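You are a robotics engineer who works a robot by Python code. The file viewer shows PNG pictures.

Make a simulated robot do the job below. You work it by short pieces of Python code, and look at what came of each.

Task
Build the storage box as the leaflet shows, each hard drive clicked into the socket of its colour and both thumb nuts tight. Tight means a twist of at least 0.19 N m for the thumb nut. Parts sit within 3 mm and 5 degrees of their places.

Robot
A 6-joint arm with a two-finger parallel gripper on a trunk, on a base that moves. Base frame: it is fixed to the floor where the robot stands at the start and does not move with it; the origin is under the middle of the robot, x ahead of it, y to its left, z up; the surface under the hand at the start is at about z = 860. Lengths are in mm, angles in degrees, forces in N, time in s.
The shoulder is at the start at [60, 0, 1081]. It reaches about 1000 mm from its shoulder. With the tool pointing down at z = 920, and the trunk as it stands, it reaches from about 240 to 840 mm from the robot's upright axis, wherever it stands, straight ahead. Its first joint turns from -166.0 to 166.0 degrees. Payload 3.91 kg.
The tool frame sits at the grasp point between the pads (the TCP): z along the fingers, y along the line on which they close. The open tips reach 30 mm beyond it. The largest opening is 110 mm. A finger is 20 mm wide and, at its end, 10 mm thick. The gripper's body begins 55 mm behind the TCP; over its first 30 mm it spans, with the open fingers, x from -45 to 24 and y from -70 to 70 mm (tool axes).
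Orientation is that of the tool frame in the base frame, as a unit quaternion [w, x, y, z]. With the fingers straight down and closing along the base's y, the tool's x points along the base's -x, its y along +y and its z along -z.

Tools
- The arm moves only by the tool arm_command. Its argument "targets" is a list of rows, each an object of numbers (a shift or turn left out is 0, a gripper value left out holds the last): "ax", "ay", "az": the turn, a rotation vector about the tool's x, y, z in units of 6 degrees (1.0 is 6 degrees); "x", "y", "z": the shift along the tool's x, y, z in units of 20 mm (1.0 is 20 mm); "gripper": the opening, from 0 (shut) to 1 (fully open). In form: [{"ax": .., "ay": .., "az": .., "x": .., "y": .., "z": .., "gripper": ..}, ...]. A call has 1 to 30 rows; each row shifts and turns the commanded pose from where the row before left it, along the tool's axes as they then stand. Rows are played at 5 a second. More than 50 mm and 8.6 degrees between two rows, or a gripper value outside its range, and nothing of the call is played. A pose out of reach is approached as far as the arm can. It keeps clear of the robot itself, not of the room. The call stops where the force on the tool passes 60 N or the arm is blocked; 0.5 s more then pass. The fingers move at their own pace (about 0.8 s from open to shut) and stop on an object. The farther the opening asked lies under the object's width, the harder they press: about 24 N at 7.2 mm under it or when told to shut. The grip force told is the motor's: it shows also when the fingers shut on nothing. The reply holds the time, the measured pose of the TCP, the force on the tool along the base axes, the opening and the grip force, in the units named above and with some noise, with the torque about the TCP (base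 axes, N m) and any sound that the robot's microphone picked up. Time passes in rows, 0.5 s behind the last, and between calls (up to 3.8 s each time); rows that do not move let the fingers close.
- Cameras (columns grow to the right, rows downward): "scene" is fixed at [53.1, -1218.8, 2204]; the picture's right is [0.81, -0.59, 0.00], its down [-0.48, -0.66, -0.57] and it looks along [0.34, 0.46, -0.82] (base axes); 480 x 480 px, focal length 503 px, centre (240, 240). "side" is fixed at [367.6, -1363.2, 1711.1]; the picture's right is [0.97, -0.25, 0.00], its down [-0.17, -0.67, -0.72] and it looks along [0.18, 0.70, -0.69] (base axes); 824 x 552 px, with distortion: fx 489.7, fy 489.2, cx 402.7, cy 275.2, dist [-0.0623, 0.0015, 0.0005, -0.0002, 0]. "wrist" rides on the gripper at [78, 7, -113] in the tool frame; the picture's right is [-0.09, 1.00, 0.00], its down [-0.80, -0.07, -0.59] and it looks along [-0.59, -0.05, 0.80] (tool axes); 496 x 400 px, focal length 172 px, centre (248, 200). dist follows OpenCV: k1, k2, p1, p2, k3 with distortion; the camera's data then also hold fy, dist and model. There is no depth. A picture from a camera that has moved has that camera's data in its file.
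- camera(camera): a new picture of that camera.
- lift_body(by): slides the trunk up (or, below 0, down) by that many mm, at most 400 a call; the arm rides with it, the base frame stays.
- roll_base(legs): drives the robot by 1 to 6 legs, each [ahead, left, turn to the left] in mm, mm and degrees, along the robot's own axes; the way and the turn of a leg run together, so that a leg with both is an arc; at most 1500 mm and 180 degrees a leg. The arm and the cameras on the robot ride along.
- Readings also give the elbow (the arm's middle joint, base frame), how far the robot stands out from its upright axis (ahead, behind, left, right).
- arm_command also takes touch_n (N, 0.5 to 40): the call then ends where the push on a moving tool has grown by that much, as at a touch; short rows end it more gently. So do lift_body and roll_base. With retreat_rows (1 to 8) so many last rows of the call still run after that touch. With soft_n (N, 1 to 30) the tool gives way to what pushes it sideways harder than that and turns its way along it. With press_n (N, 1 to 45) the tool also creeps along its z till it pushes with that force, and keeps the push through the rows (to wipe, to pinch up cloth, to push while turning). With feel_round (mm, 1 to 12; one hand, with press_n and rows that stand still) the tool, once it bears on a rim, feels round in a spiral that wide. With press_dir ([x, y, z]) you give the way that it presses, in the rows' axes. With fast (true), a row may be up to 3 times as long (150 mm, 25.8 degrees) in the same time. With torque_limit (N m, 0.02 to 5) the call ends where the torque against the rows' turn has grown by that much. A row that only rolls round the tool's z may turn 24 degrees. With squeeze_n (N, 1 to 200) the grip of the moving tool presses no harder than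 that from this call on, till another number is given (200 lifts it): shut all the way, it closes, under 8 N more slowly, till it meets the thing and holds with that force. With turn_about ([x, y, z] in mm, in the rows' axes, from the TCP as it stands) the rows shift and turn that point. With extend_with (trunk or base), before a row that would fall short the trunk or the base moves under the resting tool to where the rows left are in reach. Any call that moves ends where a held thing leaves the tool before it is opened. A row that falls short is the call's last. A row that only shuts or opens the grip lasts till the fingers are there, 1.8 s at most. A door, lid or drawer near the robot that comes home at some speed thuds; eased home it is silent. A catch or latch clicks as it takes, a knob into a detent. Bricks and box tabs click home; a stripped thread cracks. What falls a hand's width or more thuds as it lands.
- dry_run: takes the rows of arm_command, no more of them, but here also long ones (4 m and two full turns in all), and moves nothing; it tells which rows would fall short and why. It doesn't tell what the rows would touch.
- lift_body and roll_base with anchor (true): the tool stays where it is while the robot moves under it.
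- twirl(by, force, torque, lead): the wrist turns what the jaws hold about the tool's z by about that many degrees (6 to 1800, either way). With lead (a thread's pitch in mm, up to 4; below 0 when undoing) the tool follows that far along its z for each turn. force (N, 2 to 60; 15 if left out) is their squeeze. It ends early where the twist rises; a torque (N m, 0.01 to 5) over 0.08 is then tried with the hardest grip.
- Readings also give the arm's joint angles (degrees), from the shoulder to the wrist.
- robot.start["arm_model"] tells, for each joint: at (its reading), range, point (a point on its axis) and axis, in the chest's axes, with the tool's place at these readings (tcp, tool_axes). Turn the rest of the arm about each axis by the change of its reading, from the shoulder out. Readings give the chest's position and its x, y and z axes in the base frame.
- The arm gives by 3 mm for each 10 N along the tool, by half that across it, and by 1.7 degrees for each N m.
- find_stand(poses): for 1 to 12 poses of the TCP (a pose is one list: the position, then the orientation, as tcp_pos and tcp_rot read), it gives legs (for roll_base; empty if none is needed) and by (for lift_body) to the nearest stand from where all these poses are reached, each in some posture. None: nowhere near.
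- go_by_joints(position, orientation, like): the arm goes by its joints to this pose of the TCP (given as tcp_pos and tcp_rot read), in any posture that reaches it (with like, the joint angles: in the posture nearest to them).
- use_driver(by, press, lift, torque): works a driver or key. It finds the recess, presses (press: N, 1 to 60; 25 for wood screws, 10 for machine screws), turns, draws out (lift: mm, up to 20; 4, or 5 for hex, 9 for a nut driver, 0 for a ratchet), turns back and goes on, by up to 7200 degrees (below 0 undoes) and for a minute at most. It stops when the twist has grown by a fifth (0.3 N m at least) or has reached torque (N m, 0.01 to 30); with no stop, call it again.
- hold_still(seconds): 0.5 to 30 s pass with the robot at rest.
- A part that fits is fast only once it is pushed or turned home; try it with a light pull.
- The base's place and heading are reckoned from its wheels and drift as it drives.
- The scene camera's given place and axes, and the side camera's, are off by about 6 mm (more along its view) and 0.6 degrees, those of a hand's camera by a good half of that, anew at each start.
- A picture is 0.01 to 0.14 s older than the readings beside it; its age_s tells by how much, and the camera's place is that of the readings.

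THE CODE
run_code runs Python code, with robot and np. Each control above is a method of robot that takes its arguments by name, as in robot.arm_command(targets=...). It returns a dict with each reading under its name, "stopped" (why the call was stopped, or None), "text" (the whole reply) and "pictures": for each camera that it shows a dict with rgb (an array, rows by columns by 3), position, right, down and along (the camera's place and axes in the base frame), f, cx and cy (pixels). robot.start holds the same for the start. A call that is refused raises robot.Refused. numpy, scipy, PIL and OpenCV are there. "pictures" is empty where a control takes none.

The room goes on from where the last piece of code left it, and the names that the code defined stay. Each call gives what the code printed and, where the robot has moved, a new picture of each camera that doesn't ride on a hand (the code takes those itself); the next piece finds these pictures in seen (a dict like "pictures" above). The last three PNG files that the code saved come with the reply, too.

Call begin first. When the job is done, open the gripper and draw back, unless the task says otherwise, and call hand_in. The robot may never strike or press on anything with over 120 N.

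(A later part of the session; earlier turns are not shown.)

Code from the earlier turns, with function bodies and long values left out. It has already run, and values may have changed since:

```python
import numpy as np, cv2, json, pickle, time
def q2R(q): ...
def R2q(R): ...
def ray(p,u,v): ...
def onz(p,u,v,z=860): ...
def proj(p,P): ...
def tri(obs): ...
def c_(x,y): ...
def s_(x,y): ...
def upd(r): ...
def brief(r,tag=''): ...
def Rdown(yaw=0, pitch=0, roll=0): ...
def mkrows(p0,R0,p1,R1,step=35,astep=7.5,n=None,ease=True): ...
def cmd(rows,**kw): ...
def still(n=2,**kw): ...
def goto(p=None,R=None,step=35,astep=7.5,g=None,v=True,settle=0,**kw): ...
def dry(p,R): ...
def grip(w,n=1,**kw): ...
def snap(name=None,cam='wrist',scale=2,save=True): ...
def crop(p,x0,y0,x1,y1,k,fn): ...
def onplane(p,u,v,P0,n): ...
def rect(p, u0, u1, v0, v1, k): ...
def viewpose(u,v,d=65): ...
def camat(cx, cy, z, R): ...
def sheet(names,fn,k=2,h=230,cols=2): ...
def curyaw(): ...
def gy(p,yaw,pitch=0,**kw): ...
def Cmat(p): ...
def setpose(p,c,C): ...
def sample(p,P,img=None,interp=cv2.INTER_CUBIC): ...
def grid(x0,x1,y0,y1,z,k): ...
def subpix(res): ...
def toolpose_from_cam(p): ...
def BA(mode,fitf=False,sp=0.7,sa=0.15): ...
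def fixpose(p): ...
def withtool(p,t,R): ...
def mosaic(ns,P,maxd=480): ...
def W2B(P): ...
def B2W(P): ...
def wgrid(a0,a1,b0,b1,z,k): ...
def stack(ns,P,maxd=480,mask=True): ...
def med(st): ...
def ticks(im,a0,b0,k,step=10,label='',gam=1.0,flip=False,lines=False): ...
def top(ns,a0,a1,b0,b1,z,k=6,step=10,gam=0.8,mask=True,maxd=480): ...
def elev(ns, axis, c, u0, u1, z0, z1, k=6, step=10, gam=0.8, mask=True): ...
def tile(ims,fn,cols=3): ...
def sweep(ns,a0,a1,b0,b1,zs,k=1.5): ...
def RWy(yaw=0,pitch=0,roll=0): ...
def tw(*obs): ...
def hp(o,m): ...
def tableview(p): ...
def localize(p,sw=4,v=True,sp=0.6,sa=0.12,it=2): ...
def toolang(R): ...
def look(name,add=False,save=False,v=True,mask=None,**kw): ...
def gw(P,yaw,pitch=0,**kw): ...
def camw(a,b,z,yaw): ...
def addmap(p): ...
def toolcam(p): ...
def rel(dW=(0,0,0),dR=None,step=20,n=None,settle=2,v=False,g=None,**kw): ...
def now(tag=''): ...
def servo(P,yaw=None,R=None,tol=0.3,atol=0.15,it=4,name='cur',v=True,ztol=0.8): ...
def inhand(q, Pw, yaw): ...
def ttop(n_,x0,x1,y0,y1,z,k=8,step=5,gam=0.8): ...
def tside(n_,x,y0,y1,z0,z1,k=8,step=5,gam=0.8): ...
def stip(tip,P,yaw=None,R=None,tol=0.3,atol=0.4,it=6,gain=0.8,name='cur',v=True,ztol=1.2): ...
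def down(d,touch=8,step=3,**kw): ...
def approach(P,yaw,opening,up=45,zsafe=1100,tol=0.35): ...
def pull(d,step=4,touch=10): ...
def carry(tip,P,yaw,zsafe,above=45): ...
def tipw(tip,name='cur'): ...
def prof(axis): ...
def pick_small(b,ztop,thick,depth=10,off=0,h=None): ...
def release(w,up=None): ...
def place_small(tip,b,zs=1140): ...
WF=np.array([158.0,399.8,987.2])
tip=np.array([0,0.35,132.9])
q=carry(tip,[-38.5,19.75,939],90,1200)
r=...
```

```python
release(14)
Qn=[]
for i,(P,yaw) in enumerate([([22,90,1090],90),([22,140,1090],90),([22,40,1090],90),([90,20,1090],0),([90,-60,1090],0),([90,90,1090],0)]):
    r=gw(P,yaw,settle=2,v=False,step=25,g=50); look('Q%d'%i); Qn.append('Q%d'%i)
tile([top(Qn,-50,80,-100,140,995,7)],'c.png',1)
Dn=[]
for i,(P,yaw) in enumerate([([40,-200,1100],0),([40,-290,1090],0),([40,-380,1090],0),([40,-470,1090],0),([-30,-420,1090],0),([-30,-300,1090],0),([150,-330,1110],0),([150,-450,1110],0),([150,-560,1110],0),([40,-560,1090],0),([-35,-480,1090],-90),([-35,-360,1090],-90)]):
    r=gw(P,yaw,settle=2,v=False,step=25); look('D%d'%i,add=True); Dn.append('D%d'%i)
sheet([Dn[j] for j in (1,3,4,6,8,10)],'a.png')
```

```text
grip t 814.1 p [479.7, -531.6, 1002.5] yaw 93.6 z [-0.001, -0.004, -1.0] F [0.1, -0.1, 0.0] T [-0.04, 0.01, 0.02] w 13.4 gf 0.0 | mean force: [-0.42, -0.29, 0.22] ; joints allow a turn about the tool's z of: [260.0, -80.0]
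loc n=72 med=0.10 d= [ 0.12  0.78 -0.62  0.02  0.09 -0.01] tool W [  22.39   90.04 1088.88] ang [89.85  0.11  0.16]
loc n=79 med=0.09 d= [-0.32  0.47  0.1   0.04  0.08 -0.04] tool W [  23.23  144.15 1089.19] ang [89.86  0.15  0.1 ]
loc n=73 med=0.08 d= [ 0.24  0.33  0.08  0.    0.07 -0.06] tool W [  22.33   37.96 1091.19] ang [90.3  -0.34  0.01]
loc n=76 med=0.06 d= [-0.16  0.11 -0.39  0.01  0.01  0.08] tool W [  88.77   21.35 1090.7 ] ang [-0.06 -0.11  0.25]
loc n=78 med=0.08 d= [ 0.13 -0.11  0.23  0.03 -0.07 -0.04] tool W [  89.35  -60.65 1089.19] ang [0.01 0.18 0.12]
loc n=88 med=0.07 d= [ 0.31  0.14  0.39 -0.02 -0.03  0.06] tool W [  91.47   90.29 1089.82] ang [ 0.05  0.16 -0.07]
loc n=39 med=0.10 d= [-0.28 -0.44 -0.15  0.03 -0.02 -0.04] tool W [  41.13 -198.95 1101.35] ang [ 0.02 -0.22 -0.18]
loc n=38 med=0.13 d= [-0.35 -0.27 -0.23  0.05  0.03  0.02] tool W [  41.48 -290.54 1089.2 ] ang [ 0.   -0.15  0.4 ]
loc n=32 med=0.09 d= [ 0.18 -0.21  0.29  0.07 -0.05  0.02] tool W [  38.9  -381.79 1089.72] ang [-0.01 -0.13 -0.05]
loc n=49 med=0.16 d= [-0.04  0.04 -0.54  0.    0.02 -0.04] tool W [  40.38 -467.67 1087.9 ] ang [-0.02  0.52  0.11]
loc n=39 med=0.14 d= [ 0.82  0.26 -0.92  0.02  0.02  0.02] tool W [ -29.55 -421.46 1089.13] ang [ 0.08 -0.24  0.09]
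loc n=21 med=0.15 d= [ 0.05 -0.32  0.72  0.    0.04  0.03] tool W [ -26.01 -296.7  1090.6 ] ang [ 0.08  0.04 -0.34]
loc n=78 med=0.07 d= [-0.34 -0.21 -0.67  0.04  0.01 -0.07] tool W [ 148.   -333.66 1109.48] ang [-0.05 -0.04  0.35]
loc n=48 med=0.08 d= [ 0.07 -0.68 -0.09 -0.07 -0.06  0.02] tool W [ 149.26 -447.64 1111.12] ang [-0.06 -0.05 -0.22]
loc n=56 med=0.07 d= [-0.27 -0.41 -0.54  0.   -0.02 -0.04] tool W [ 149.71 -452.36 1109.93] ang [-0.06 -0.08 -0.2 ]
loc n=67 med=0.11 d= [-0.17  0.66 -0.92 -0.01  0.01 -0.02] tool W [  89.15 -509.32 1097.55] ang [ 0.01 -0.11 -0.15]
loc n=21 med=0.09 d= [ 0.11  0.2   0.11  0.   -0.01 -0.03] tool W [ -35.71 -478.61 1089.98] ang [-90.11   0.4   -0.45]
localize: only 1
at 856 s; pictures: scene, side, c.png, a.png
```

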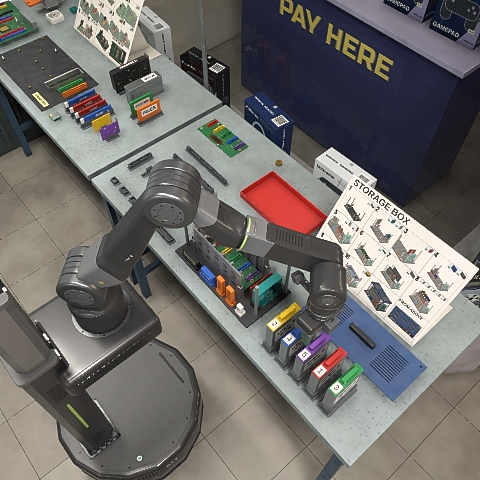

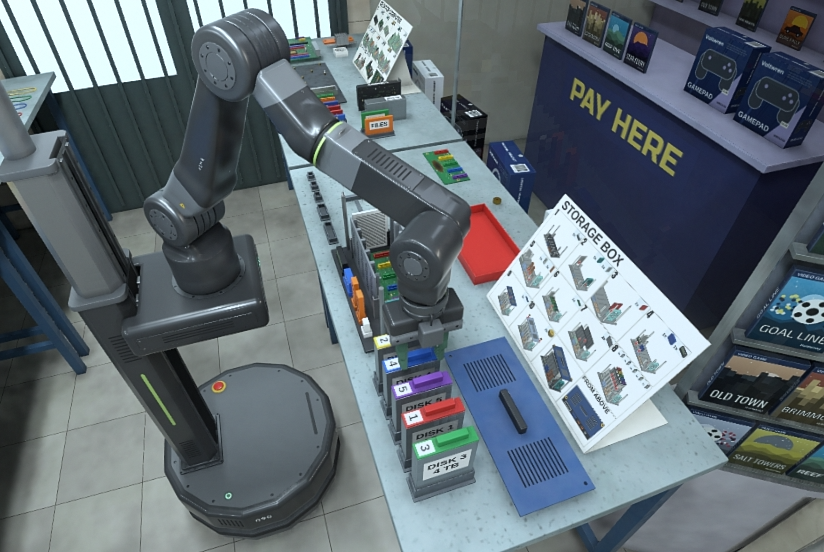

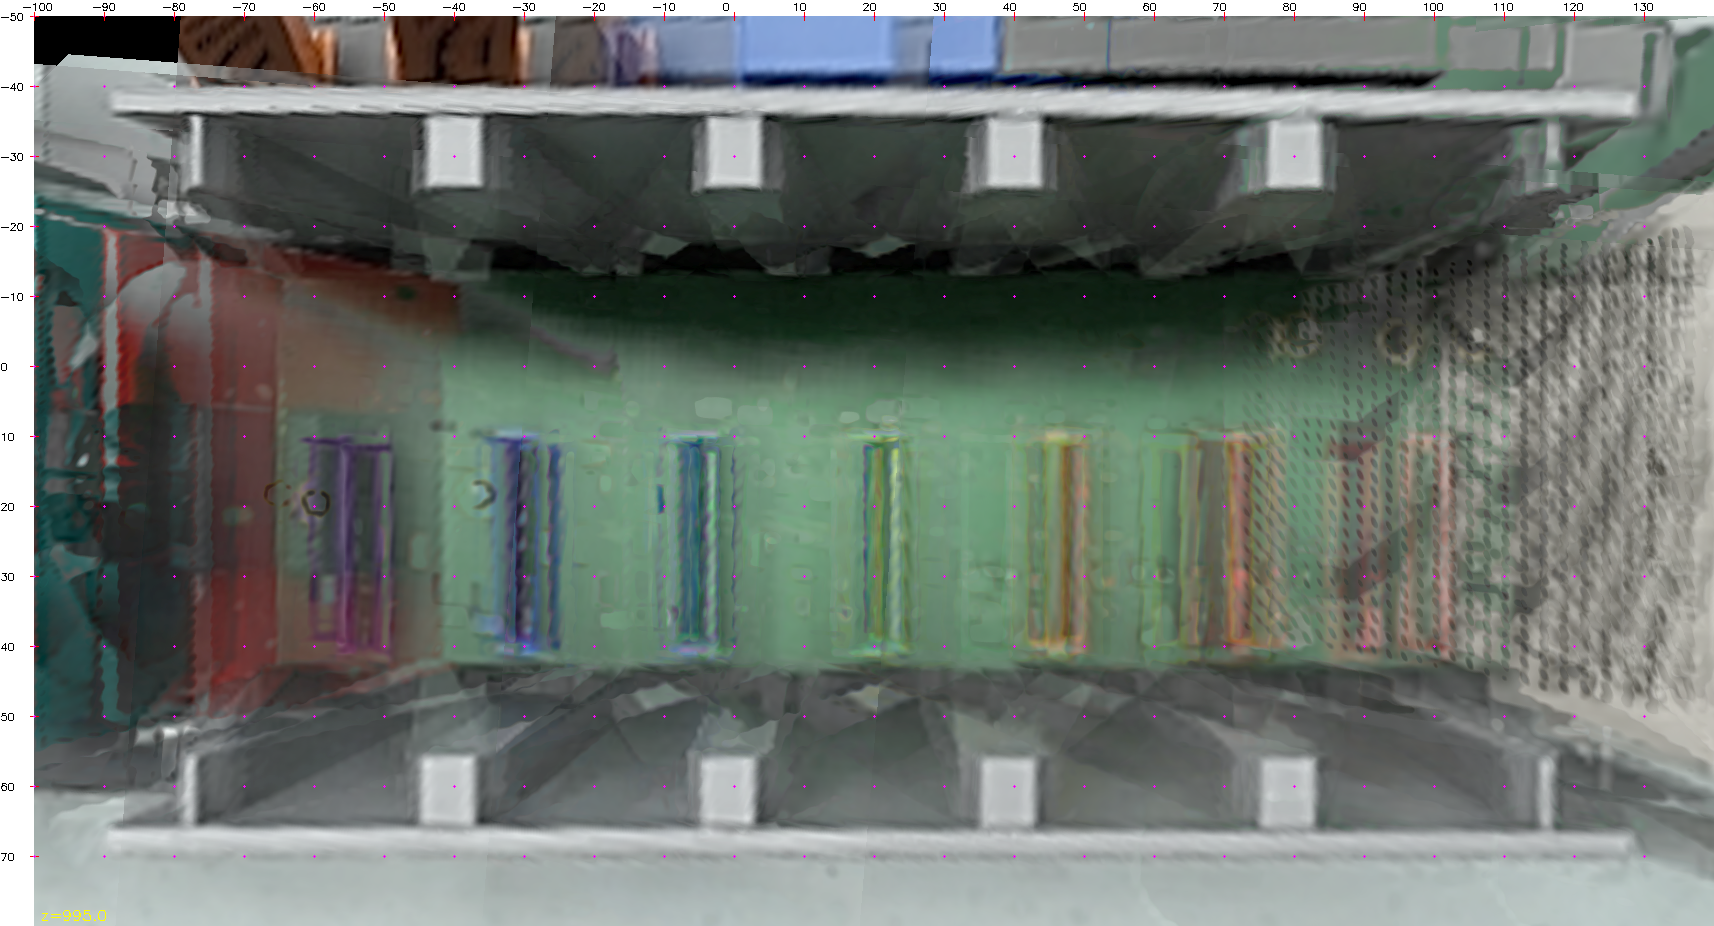

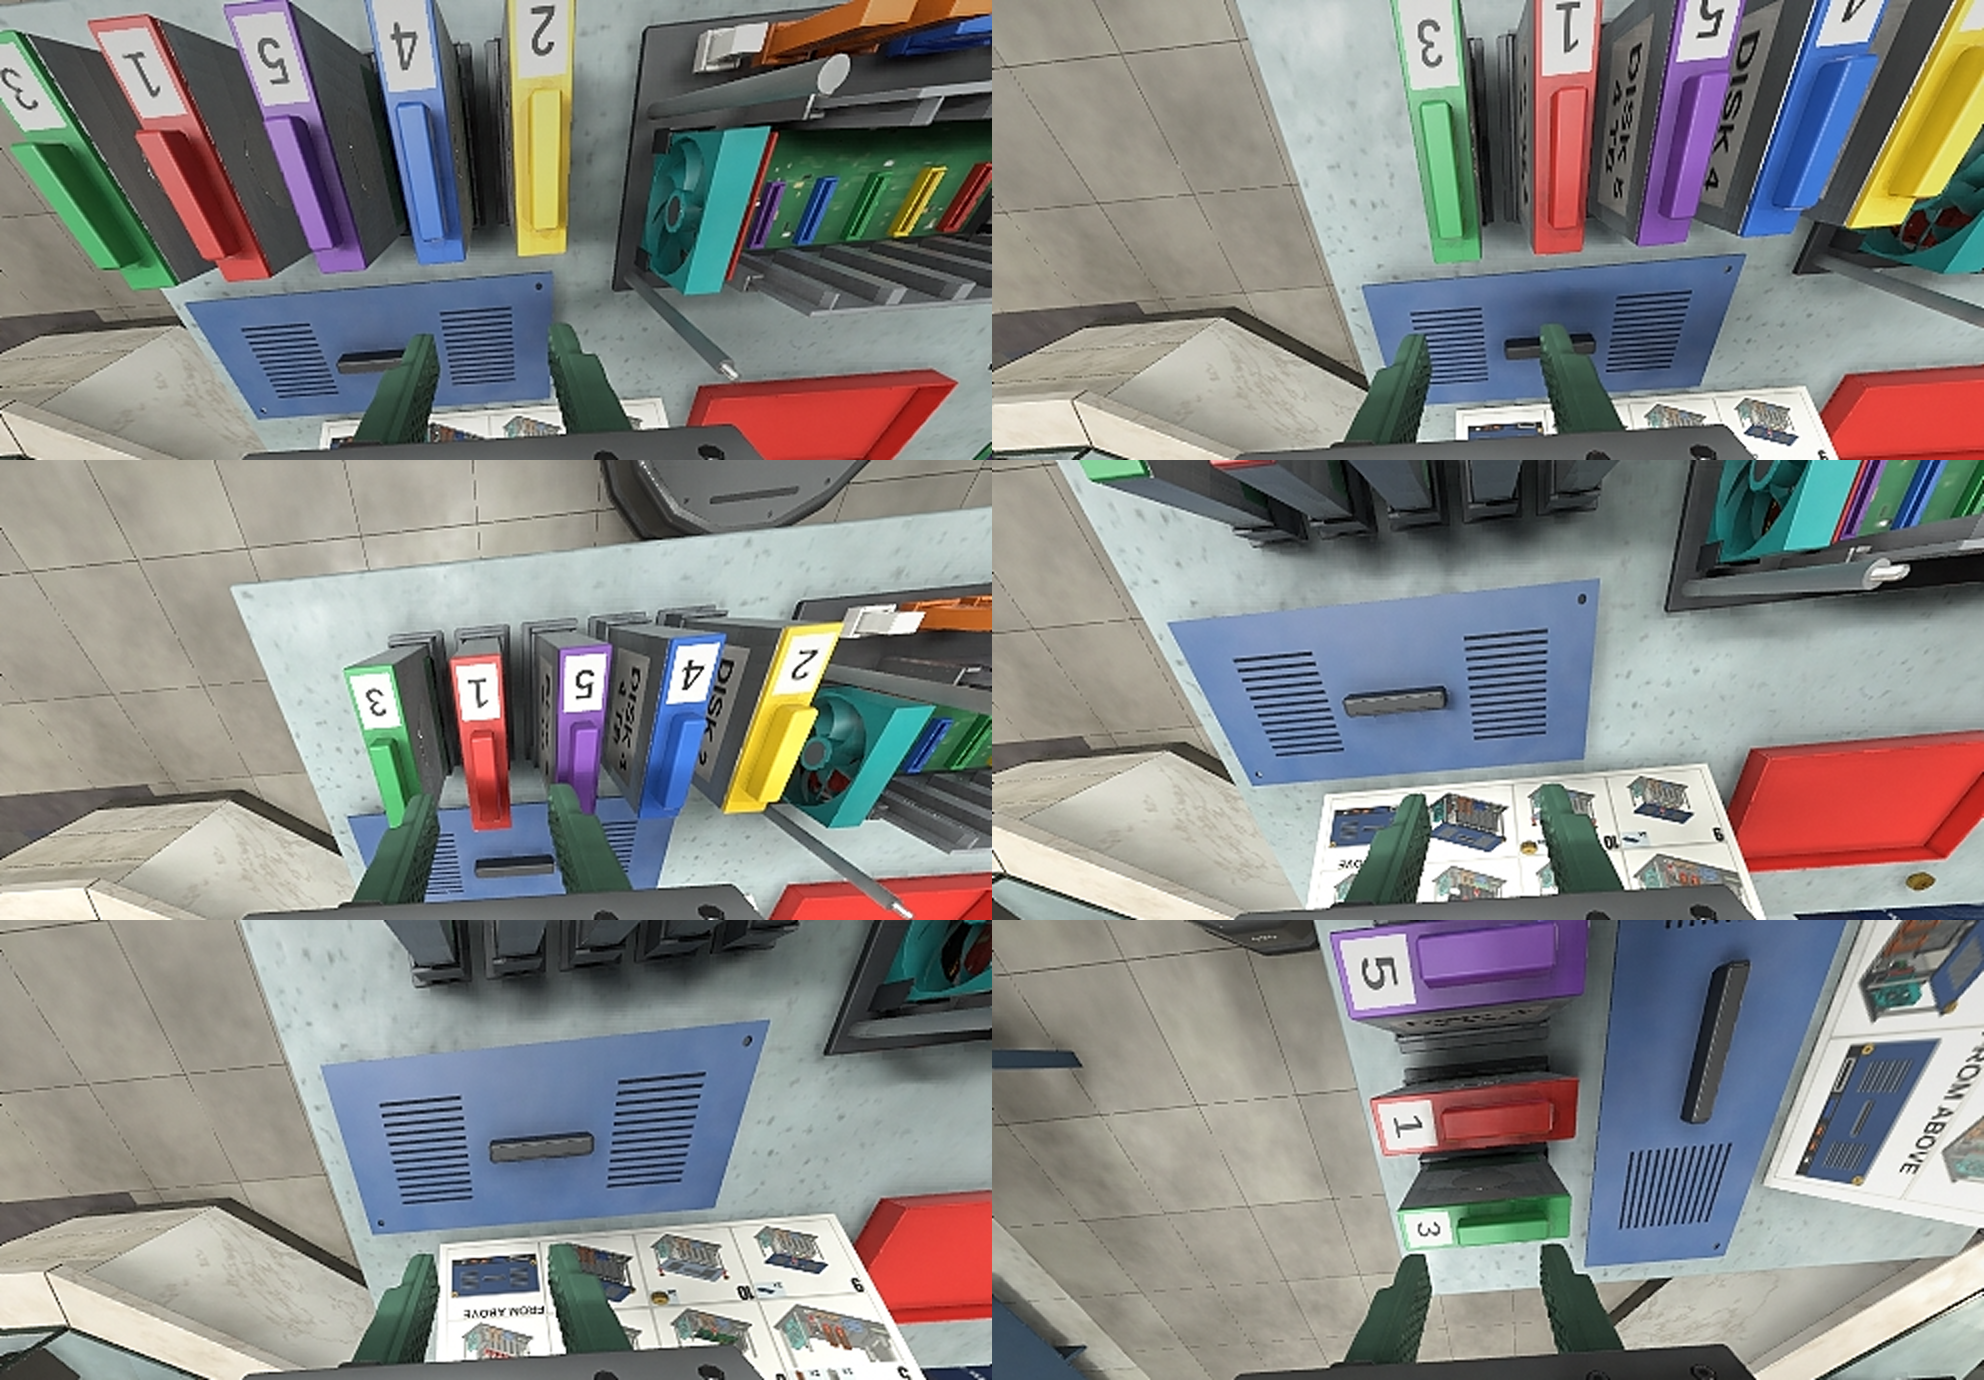

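```python
for b in (-261,-316,-371,-426,-481):
    print(b,sweep(Dn[:6],-82,-56,b-11,b+11,np.arange(995,1008,.5)),sweep(Dn[:6],-50,5,b-9,b+9,np.arange(1005,1022,.5)))
tile([top(Dn[:6],-95,25,-505,-240,1001.5,7)],'a.png',1)
tile([top(Dn[:6],-65,15,-505,-240,1014,7)],'b.png',1)
zs=np.arange(858,890,.5)
Ln=['D6','D7','D8','D10','D1','D3']
print('lid',sweep(Ln,100,200,-320,-250,zs),sweep(Ln,100,200,-530,-460,zs),'handle',sweep(Ln,140,170,-430,-340,np.arange(870,910,.5)))
```

```text
-261 (1004.5, 0.88) (1019.0, 0.61)
-316 (1004.0, 0.89) (1019.0, 0.6)
-371 (1004.5, 0.8) (1019.0, 0.63)
-426 (1005.0, 0.76) (1019.5, 0.48)
-481 (1004.0, 0.9) (1018.5, 0.64)
lid (880.0, 0.93) (879.5, 0.93) handle (880.0, 0.92)
at 856 s; pictures: a.png, b.png
```

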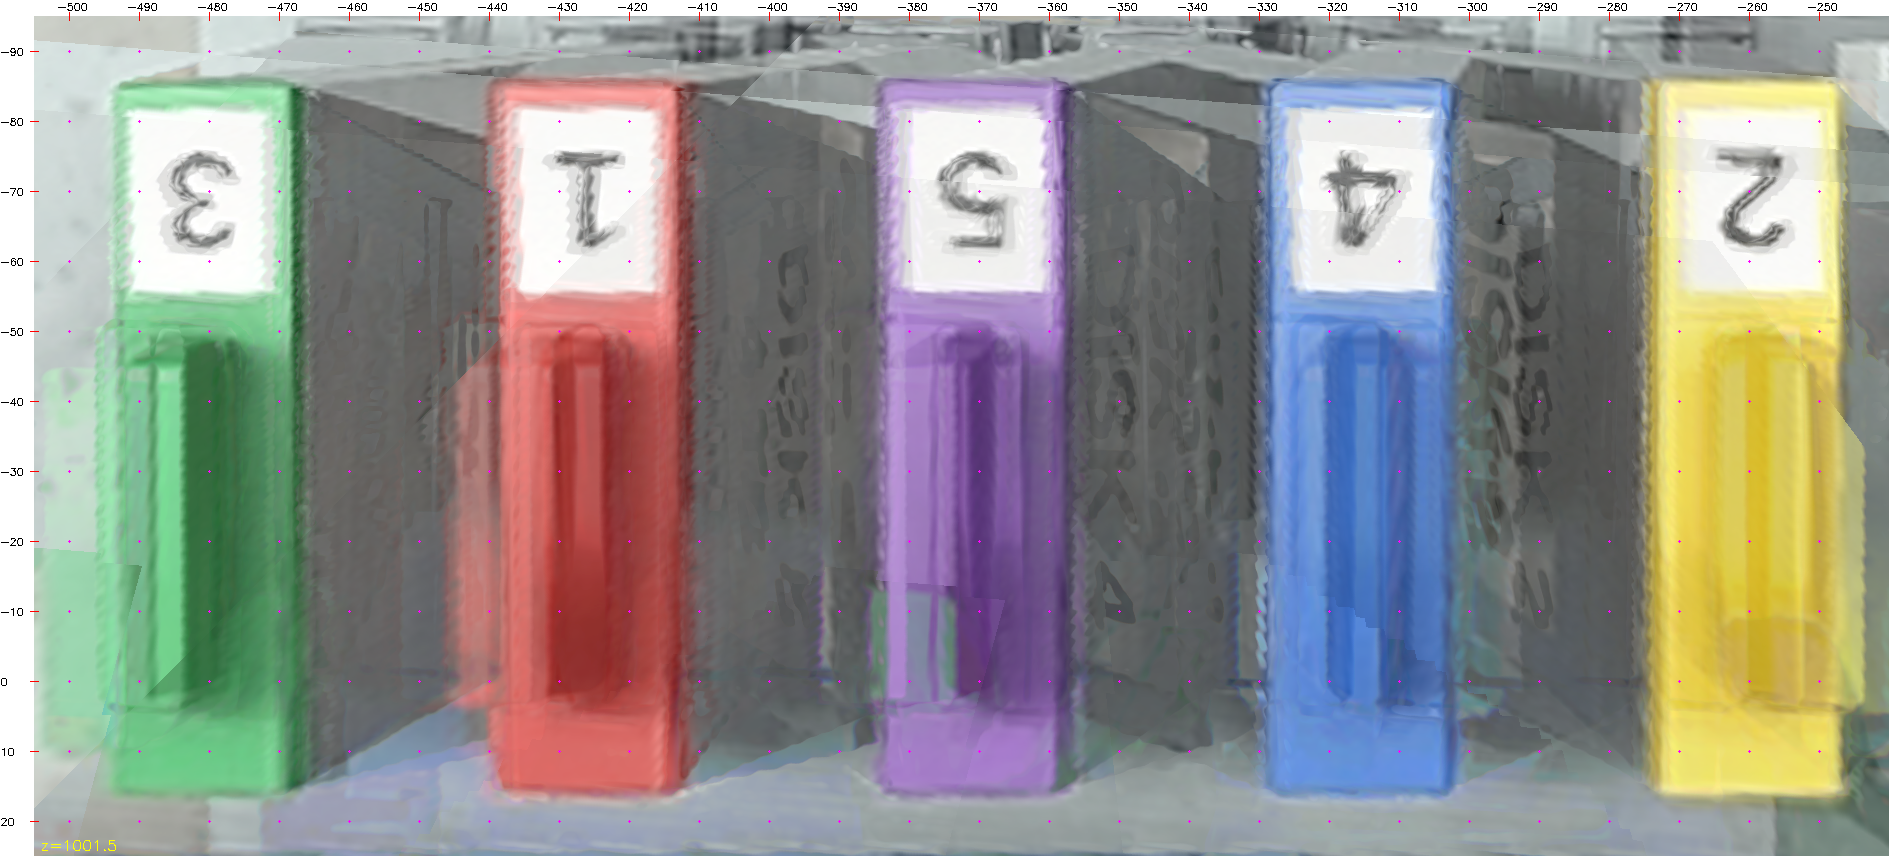

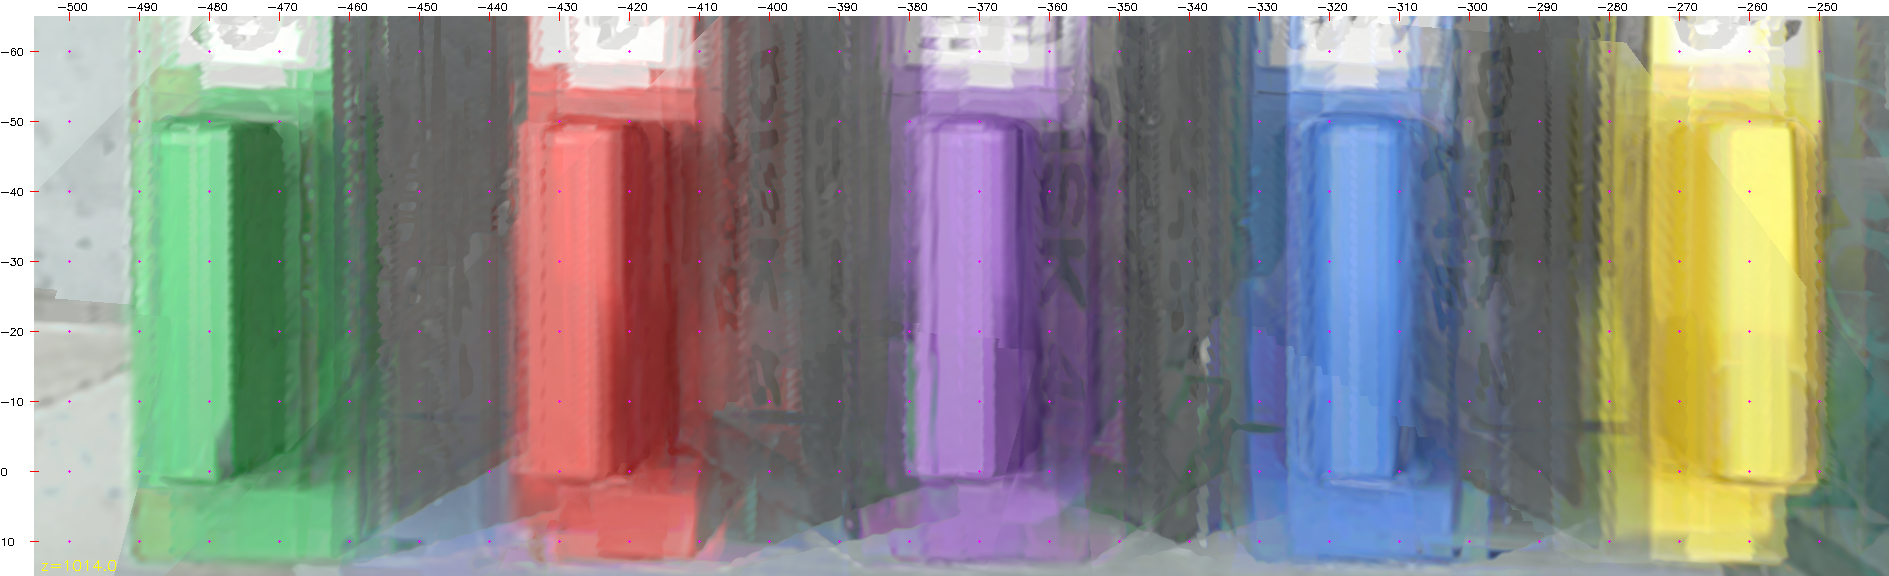

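```python
tile([top(Dn[:6],-95,25,-505,-240,1004.4,7),top(Dn[:6],-65,15,-505,-240,1019,7)],'a.png',1)
tile([top(Ln,60,240,-580,-190,880,4.5)],'b.png',1)
```

```text
at 856 s; pictures: a.png, b.png
```

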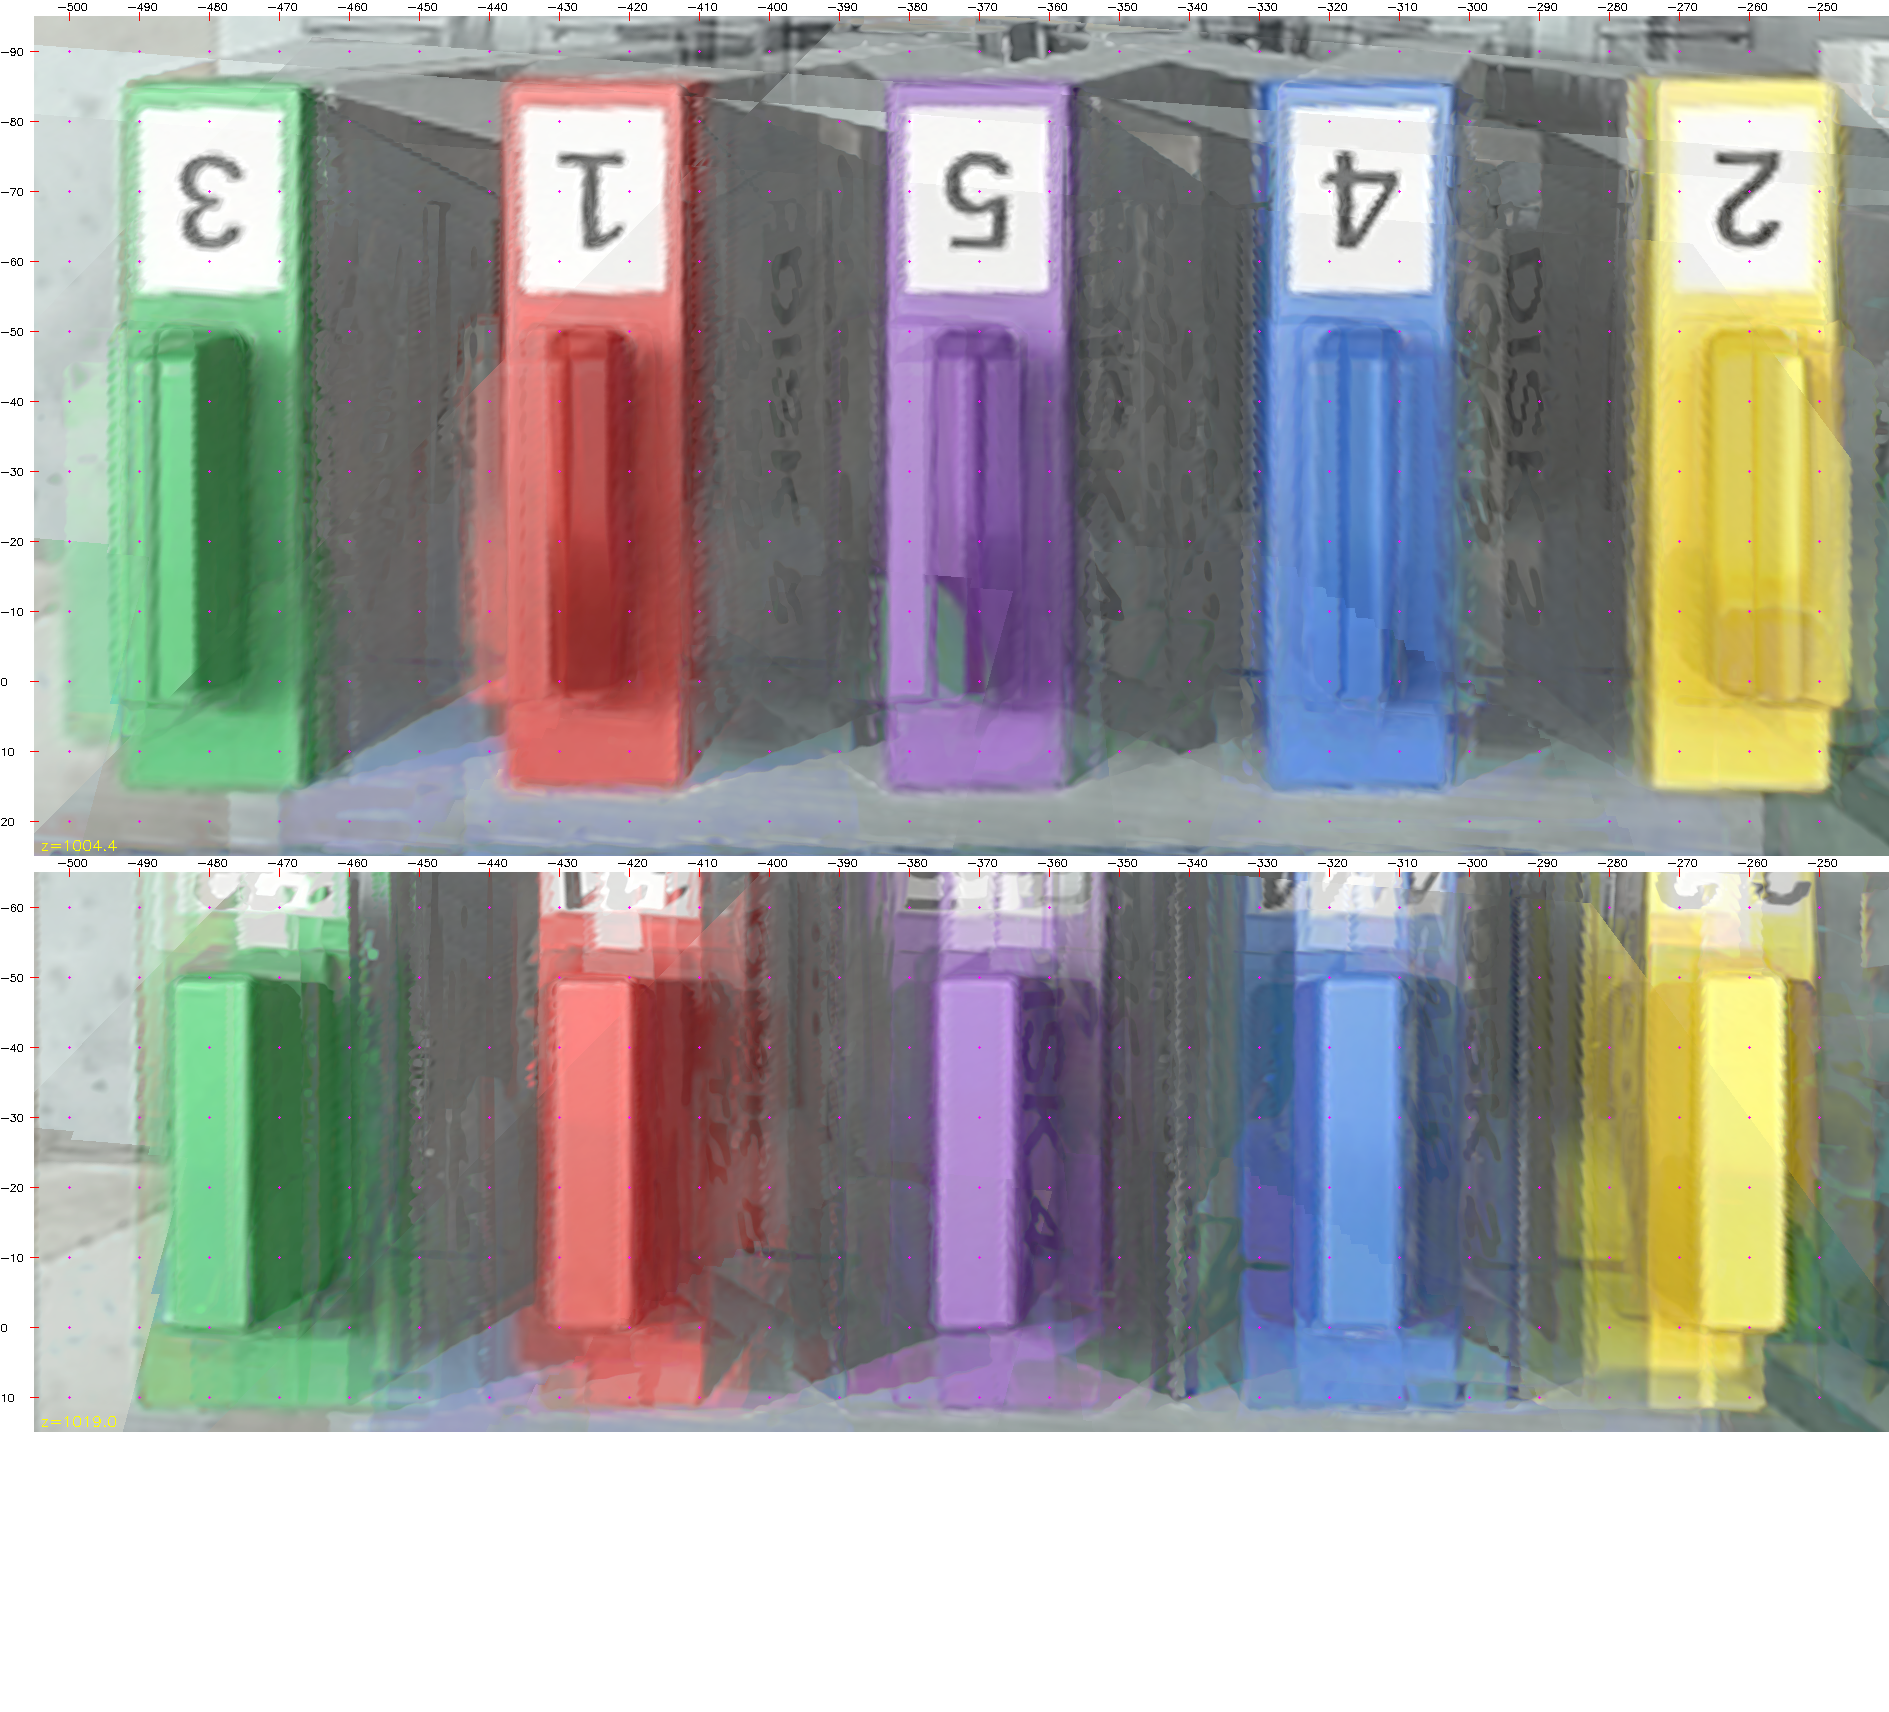

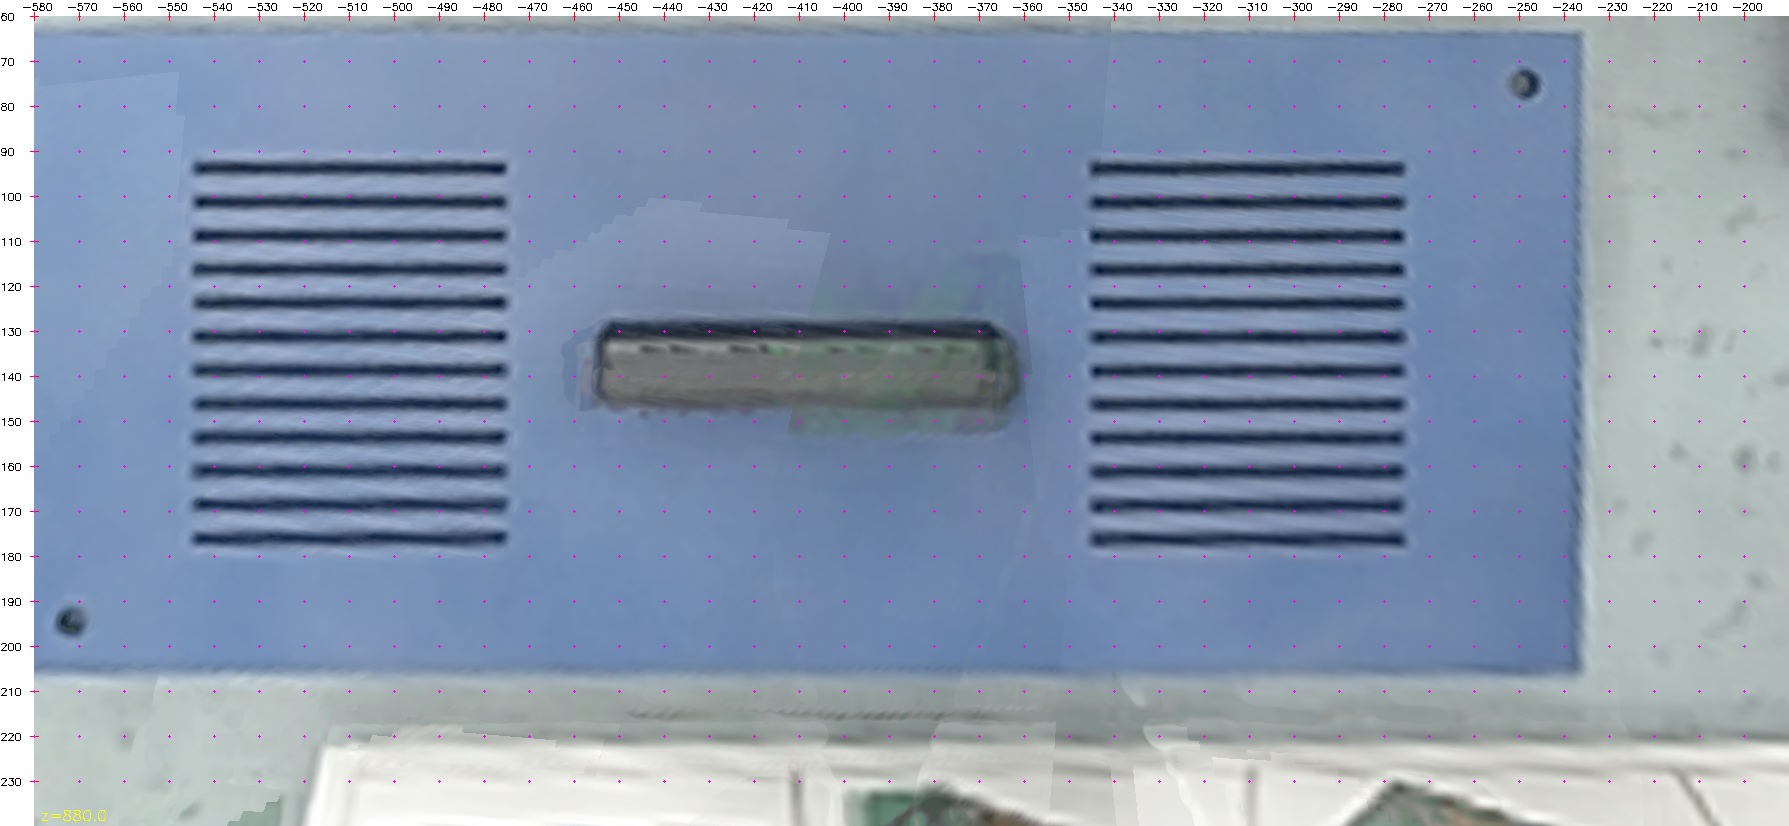

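```python
DB={'green':-480.0,'red':-425.2,'purple':-370.4,'blue':-315.4,'yellow':-260.7}
BAY={'purple':-60.4,'blue':-20.4,'green':19.6,'yellow':59.6,'red':99.6}
gw([-35,-400,1110],0,v=False)
def pick_drive(c):
    P=np.array([-35.1,DB[c],1004.4])
    q=approach(P+[0,0,31.3],0,28,up=35,zsafe=1110)
    grip(0,2); q=look('g'); now()
    t,_=inhand(q,P,0); print('top in hand',t)
    pull(36,step=3,touch=16); look('g2',v=False)
    rel([0,0,170],step=25,v=True); look('g3')
    return t
t0_=pick_drive('red')
sheet(['g','g3'],'a.png')
tile([ttop('g',0,70,-25,25,t0_[2]),ttop('g3',0,70,-25,25,t0_[2]),ttop('g3',0,70,-25,25,t0_[2]+135),tside('g3',50.7,-25,25,20,190,4,10)],'b.png',4)
```

```text
stip n=25 e [ 0.19  0.64 -0.49] ea [-0.03 -0.01 -0.1 ]
 stip n=25 e [-0.51  0.15  0.44] ea [ 0.    0.01 -0.07]
 stip n=22 e [-0.5   0.11  0.37] ea [-0.01  0.   -0.07]
 stip n=23 e [-0.44  0.17  0.41] ea [-0.    0.02 -0.08]
 stip n=25 e [0.05 0.13 0.45] ea [-0.03 -0.02 -0.08]
grip t 867.8 p [512.5, -976.4, 1037.3] yaw 3.9 z [0.004, 0.006, -1.0] F [1.1, 0.3, -0.1] T [0.0, -0.01, 0.02] w 12.8 gf 24.1 | mean force: [0.03, 0.19, 0.14] ; joints allow a turn about the tool's z of: [220.0, -120.0]
loc n=26 med=0.17 d= [-0.35 -0.02 -1.19  0.06  0.02  0.06] tool W [ -35.08 -425.77 1036.25] ang [0.11 0.24 0.44]
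 W [ -35.23 -426.75 1037.3 ] ang [0.09 0.24 0.34] F [ 1.12  0.23 -0.1 ] T [-0.   -0.01  0.02] w 12.8 gf 24.1
top in hand [ 0.15  0.32 31.85]
pull W [ -36.07 -425.79 1072.7 ] ang [0.09 0.13 0.34] F [-0.88  0.26 -6.5 ] T [-0.01  0.04 -0.02] w 12.8 gf 24.0
 t 873.1 p [511.1, -974.0, 1243.1] yaw 3.9 z [0.002, 0.006, -1.0] F [0.1, -0.1, -6.2] T [0.02, 0.01, -0.01] w 12.8 gf 24.0 | mean force: [0.01, -0.23, -5.72] ; joints allow a turn about the tool's z of: [220.0, -120.0]
loc n=59 med=0.15 d= [ 0.58  0.24 -0.35  0.05 -0.06 -0.03] tool W [ -35.81 -424.2  1242.48] ang [0.07 0.19 0.43]
at 873 s; pictures: scene, side, a.png, b.png
```

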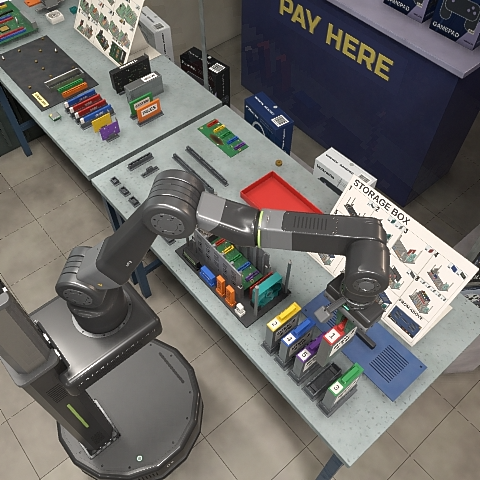

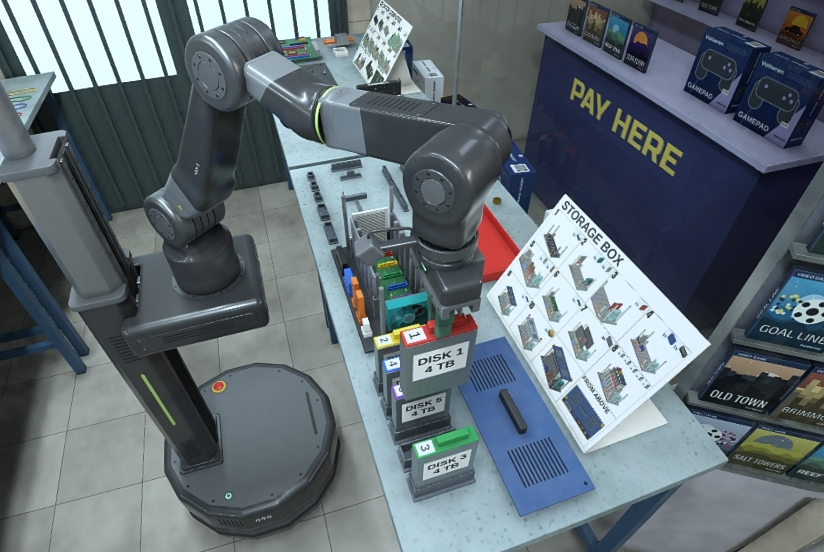

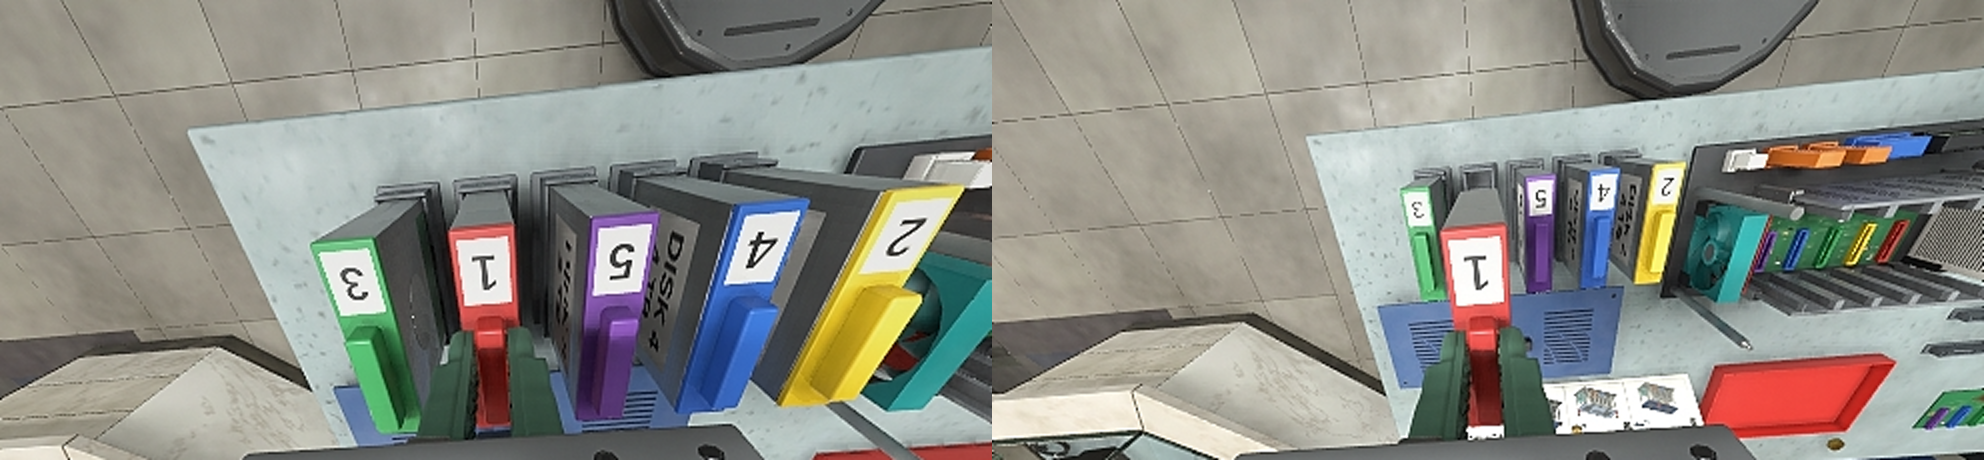

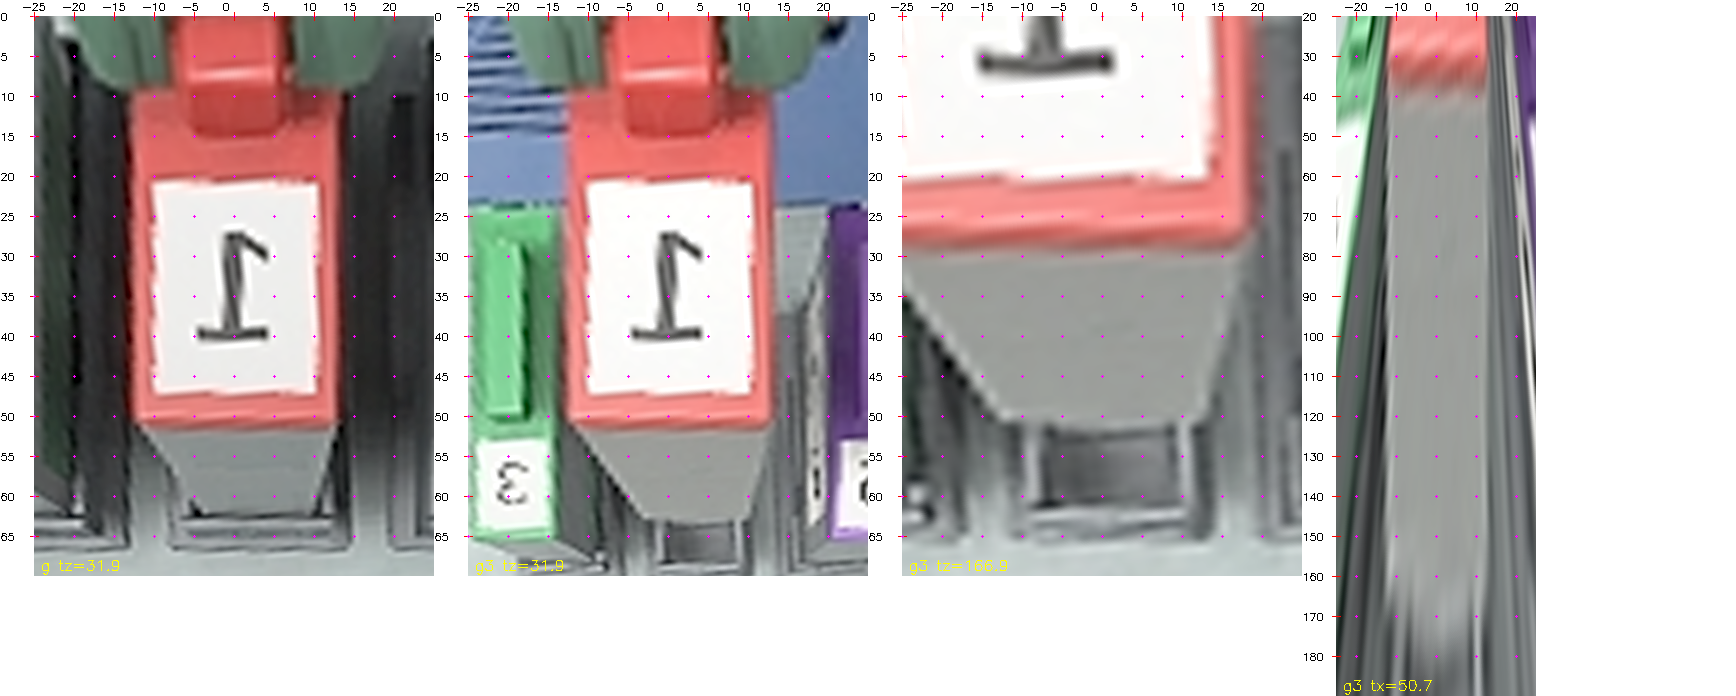

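```python
tip=np.array([0.3,0.2,166.9])
q=carry(tip,[15.1,BAY['red'],1000],0,1240,above=40)
sheet(['cur'],'a.png',3,cols=1)
r=down(20,touch=4,step=1.2); t=tipw(tip)
```

```text
stip n=65 e [ 0.55 -0.08  1.13] ea [0.02 0.07 0.09]
 stip n=62 e [-0.02  0.49  0.36] ea [0.04 0.04 0.09]
 stip n=65 e [-0.83 -0.21  0.14] ea [0.03 0.04 0.09]
 stip n=62 e [-0.33 -0.22  0.49] ea [0.03 0.03 0.09]
 stip n=65 e [ 0.52 -0.14  0.27] ea [ 0.04 -0.    0.08]
 stip n=63 e [ 0.46 -0.1   0.18] ea [0.02 0.01 0.09]
 stip n=67 e [0.08 0.56 0.45] ea [0.03 0.01 0.09]
 stip n=63 e [-0.88  0.57  0.8 ] ea [0.01 0.04 0.08]
down W [  14.96   98.27 1146.5 ] ang [-0.14  0.    0.11] F [-0.11 -0.09 -5.6 ] T [ 0.04  0.03 -0.02] w 12.8 gf 23.9
tip [ 15.46  98.9  980.05] ang [-0.09  0.03 -0.03] n 57
at 895 s; pictures: scene, side, a.png
```

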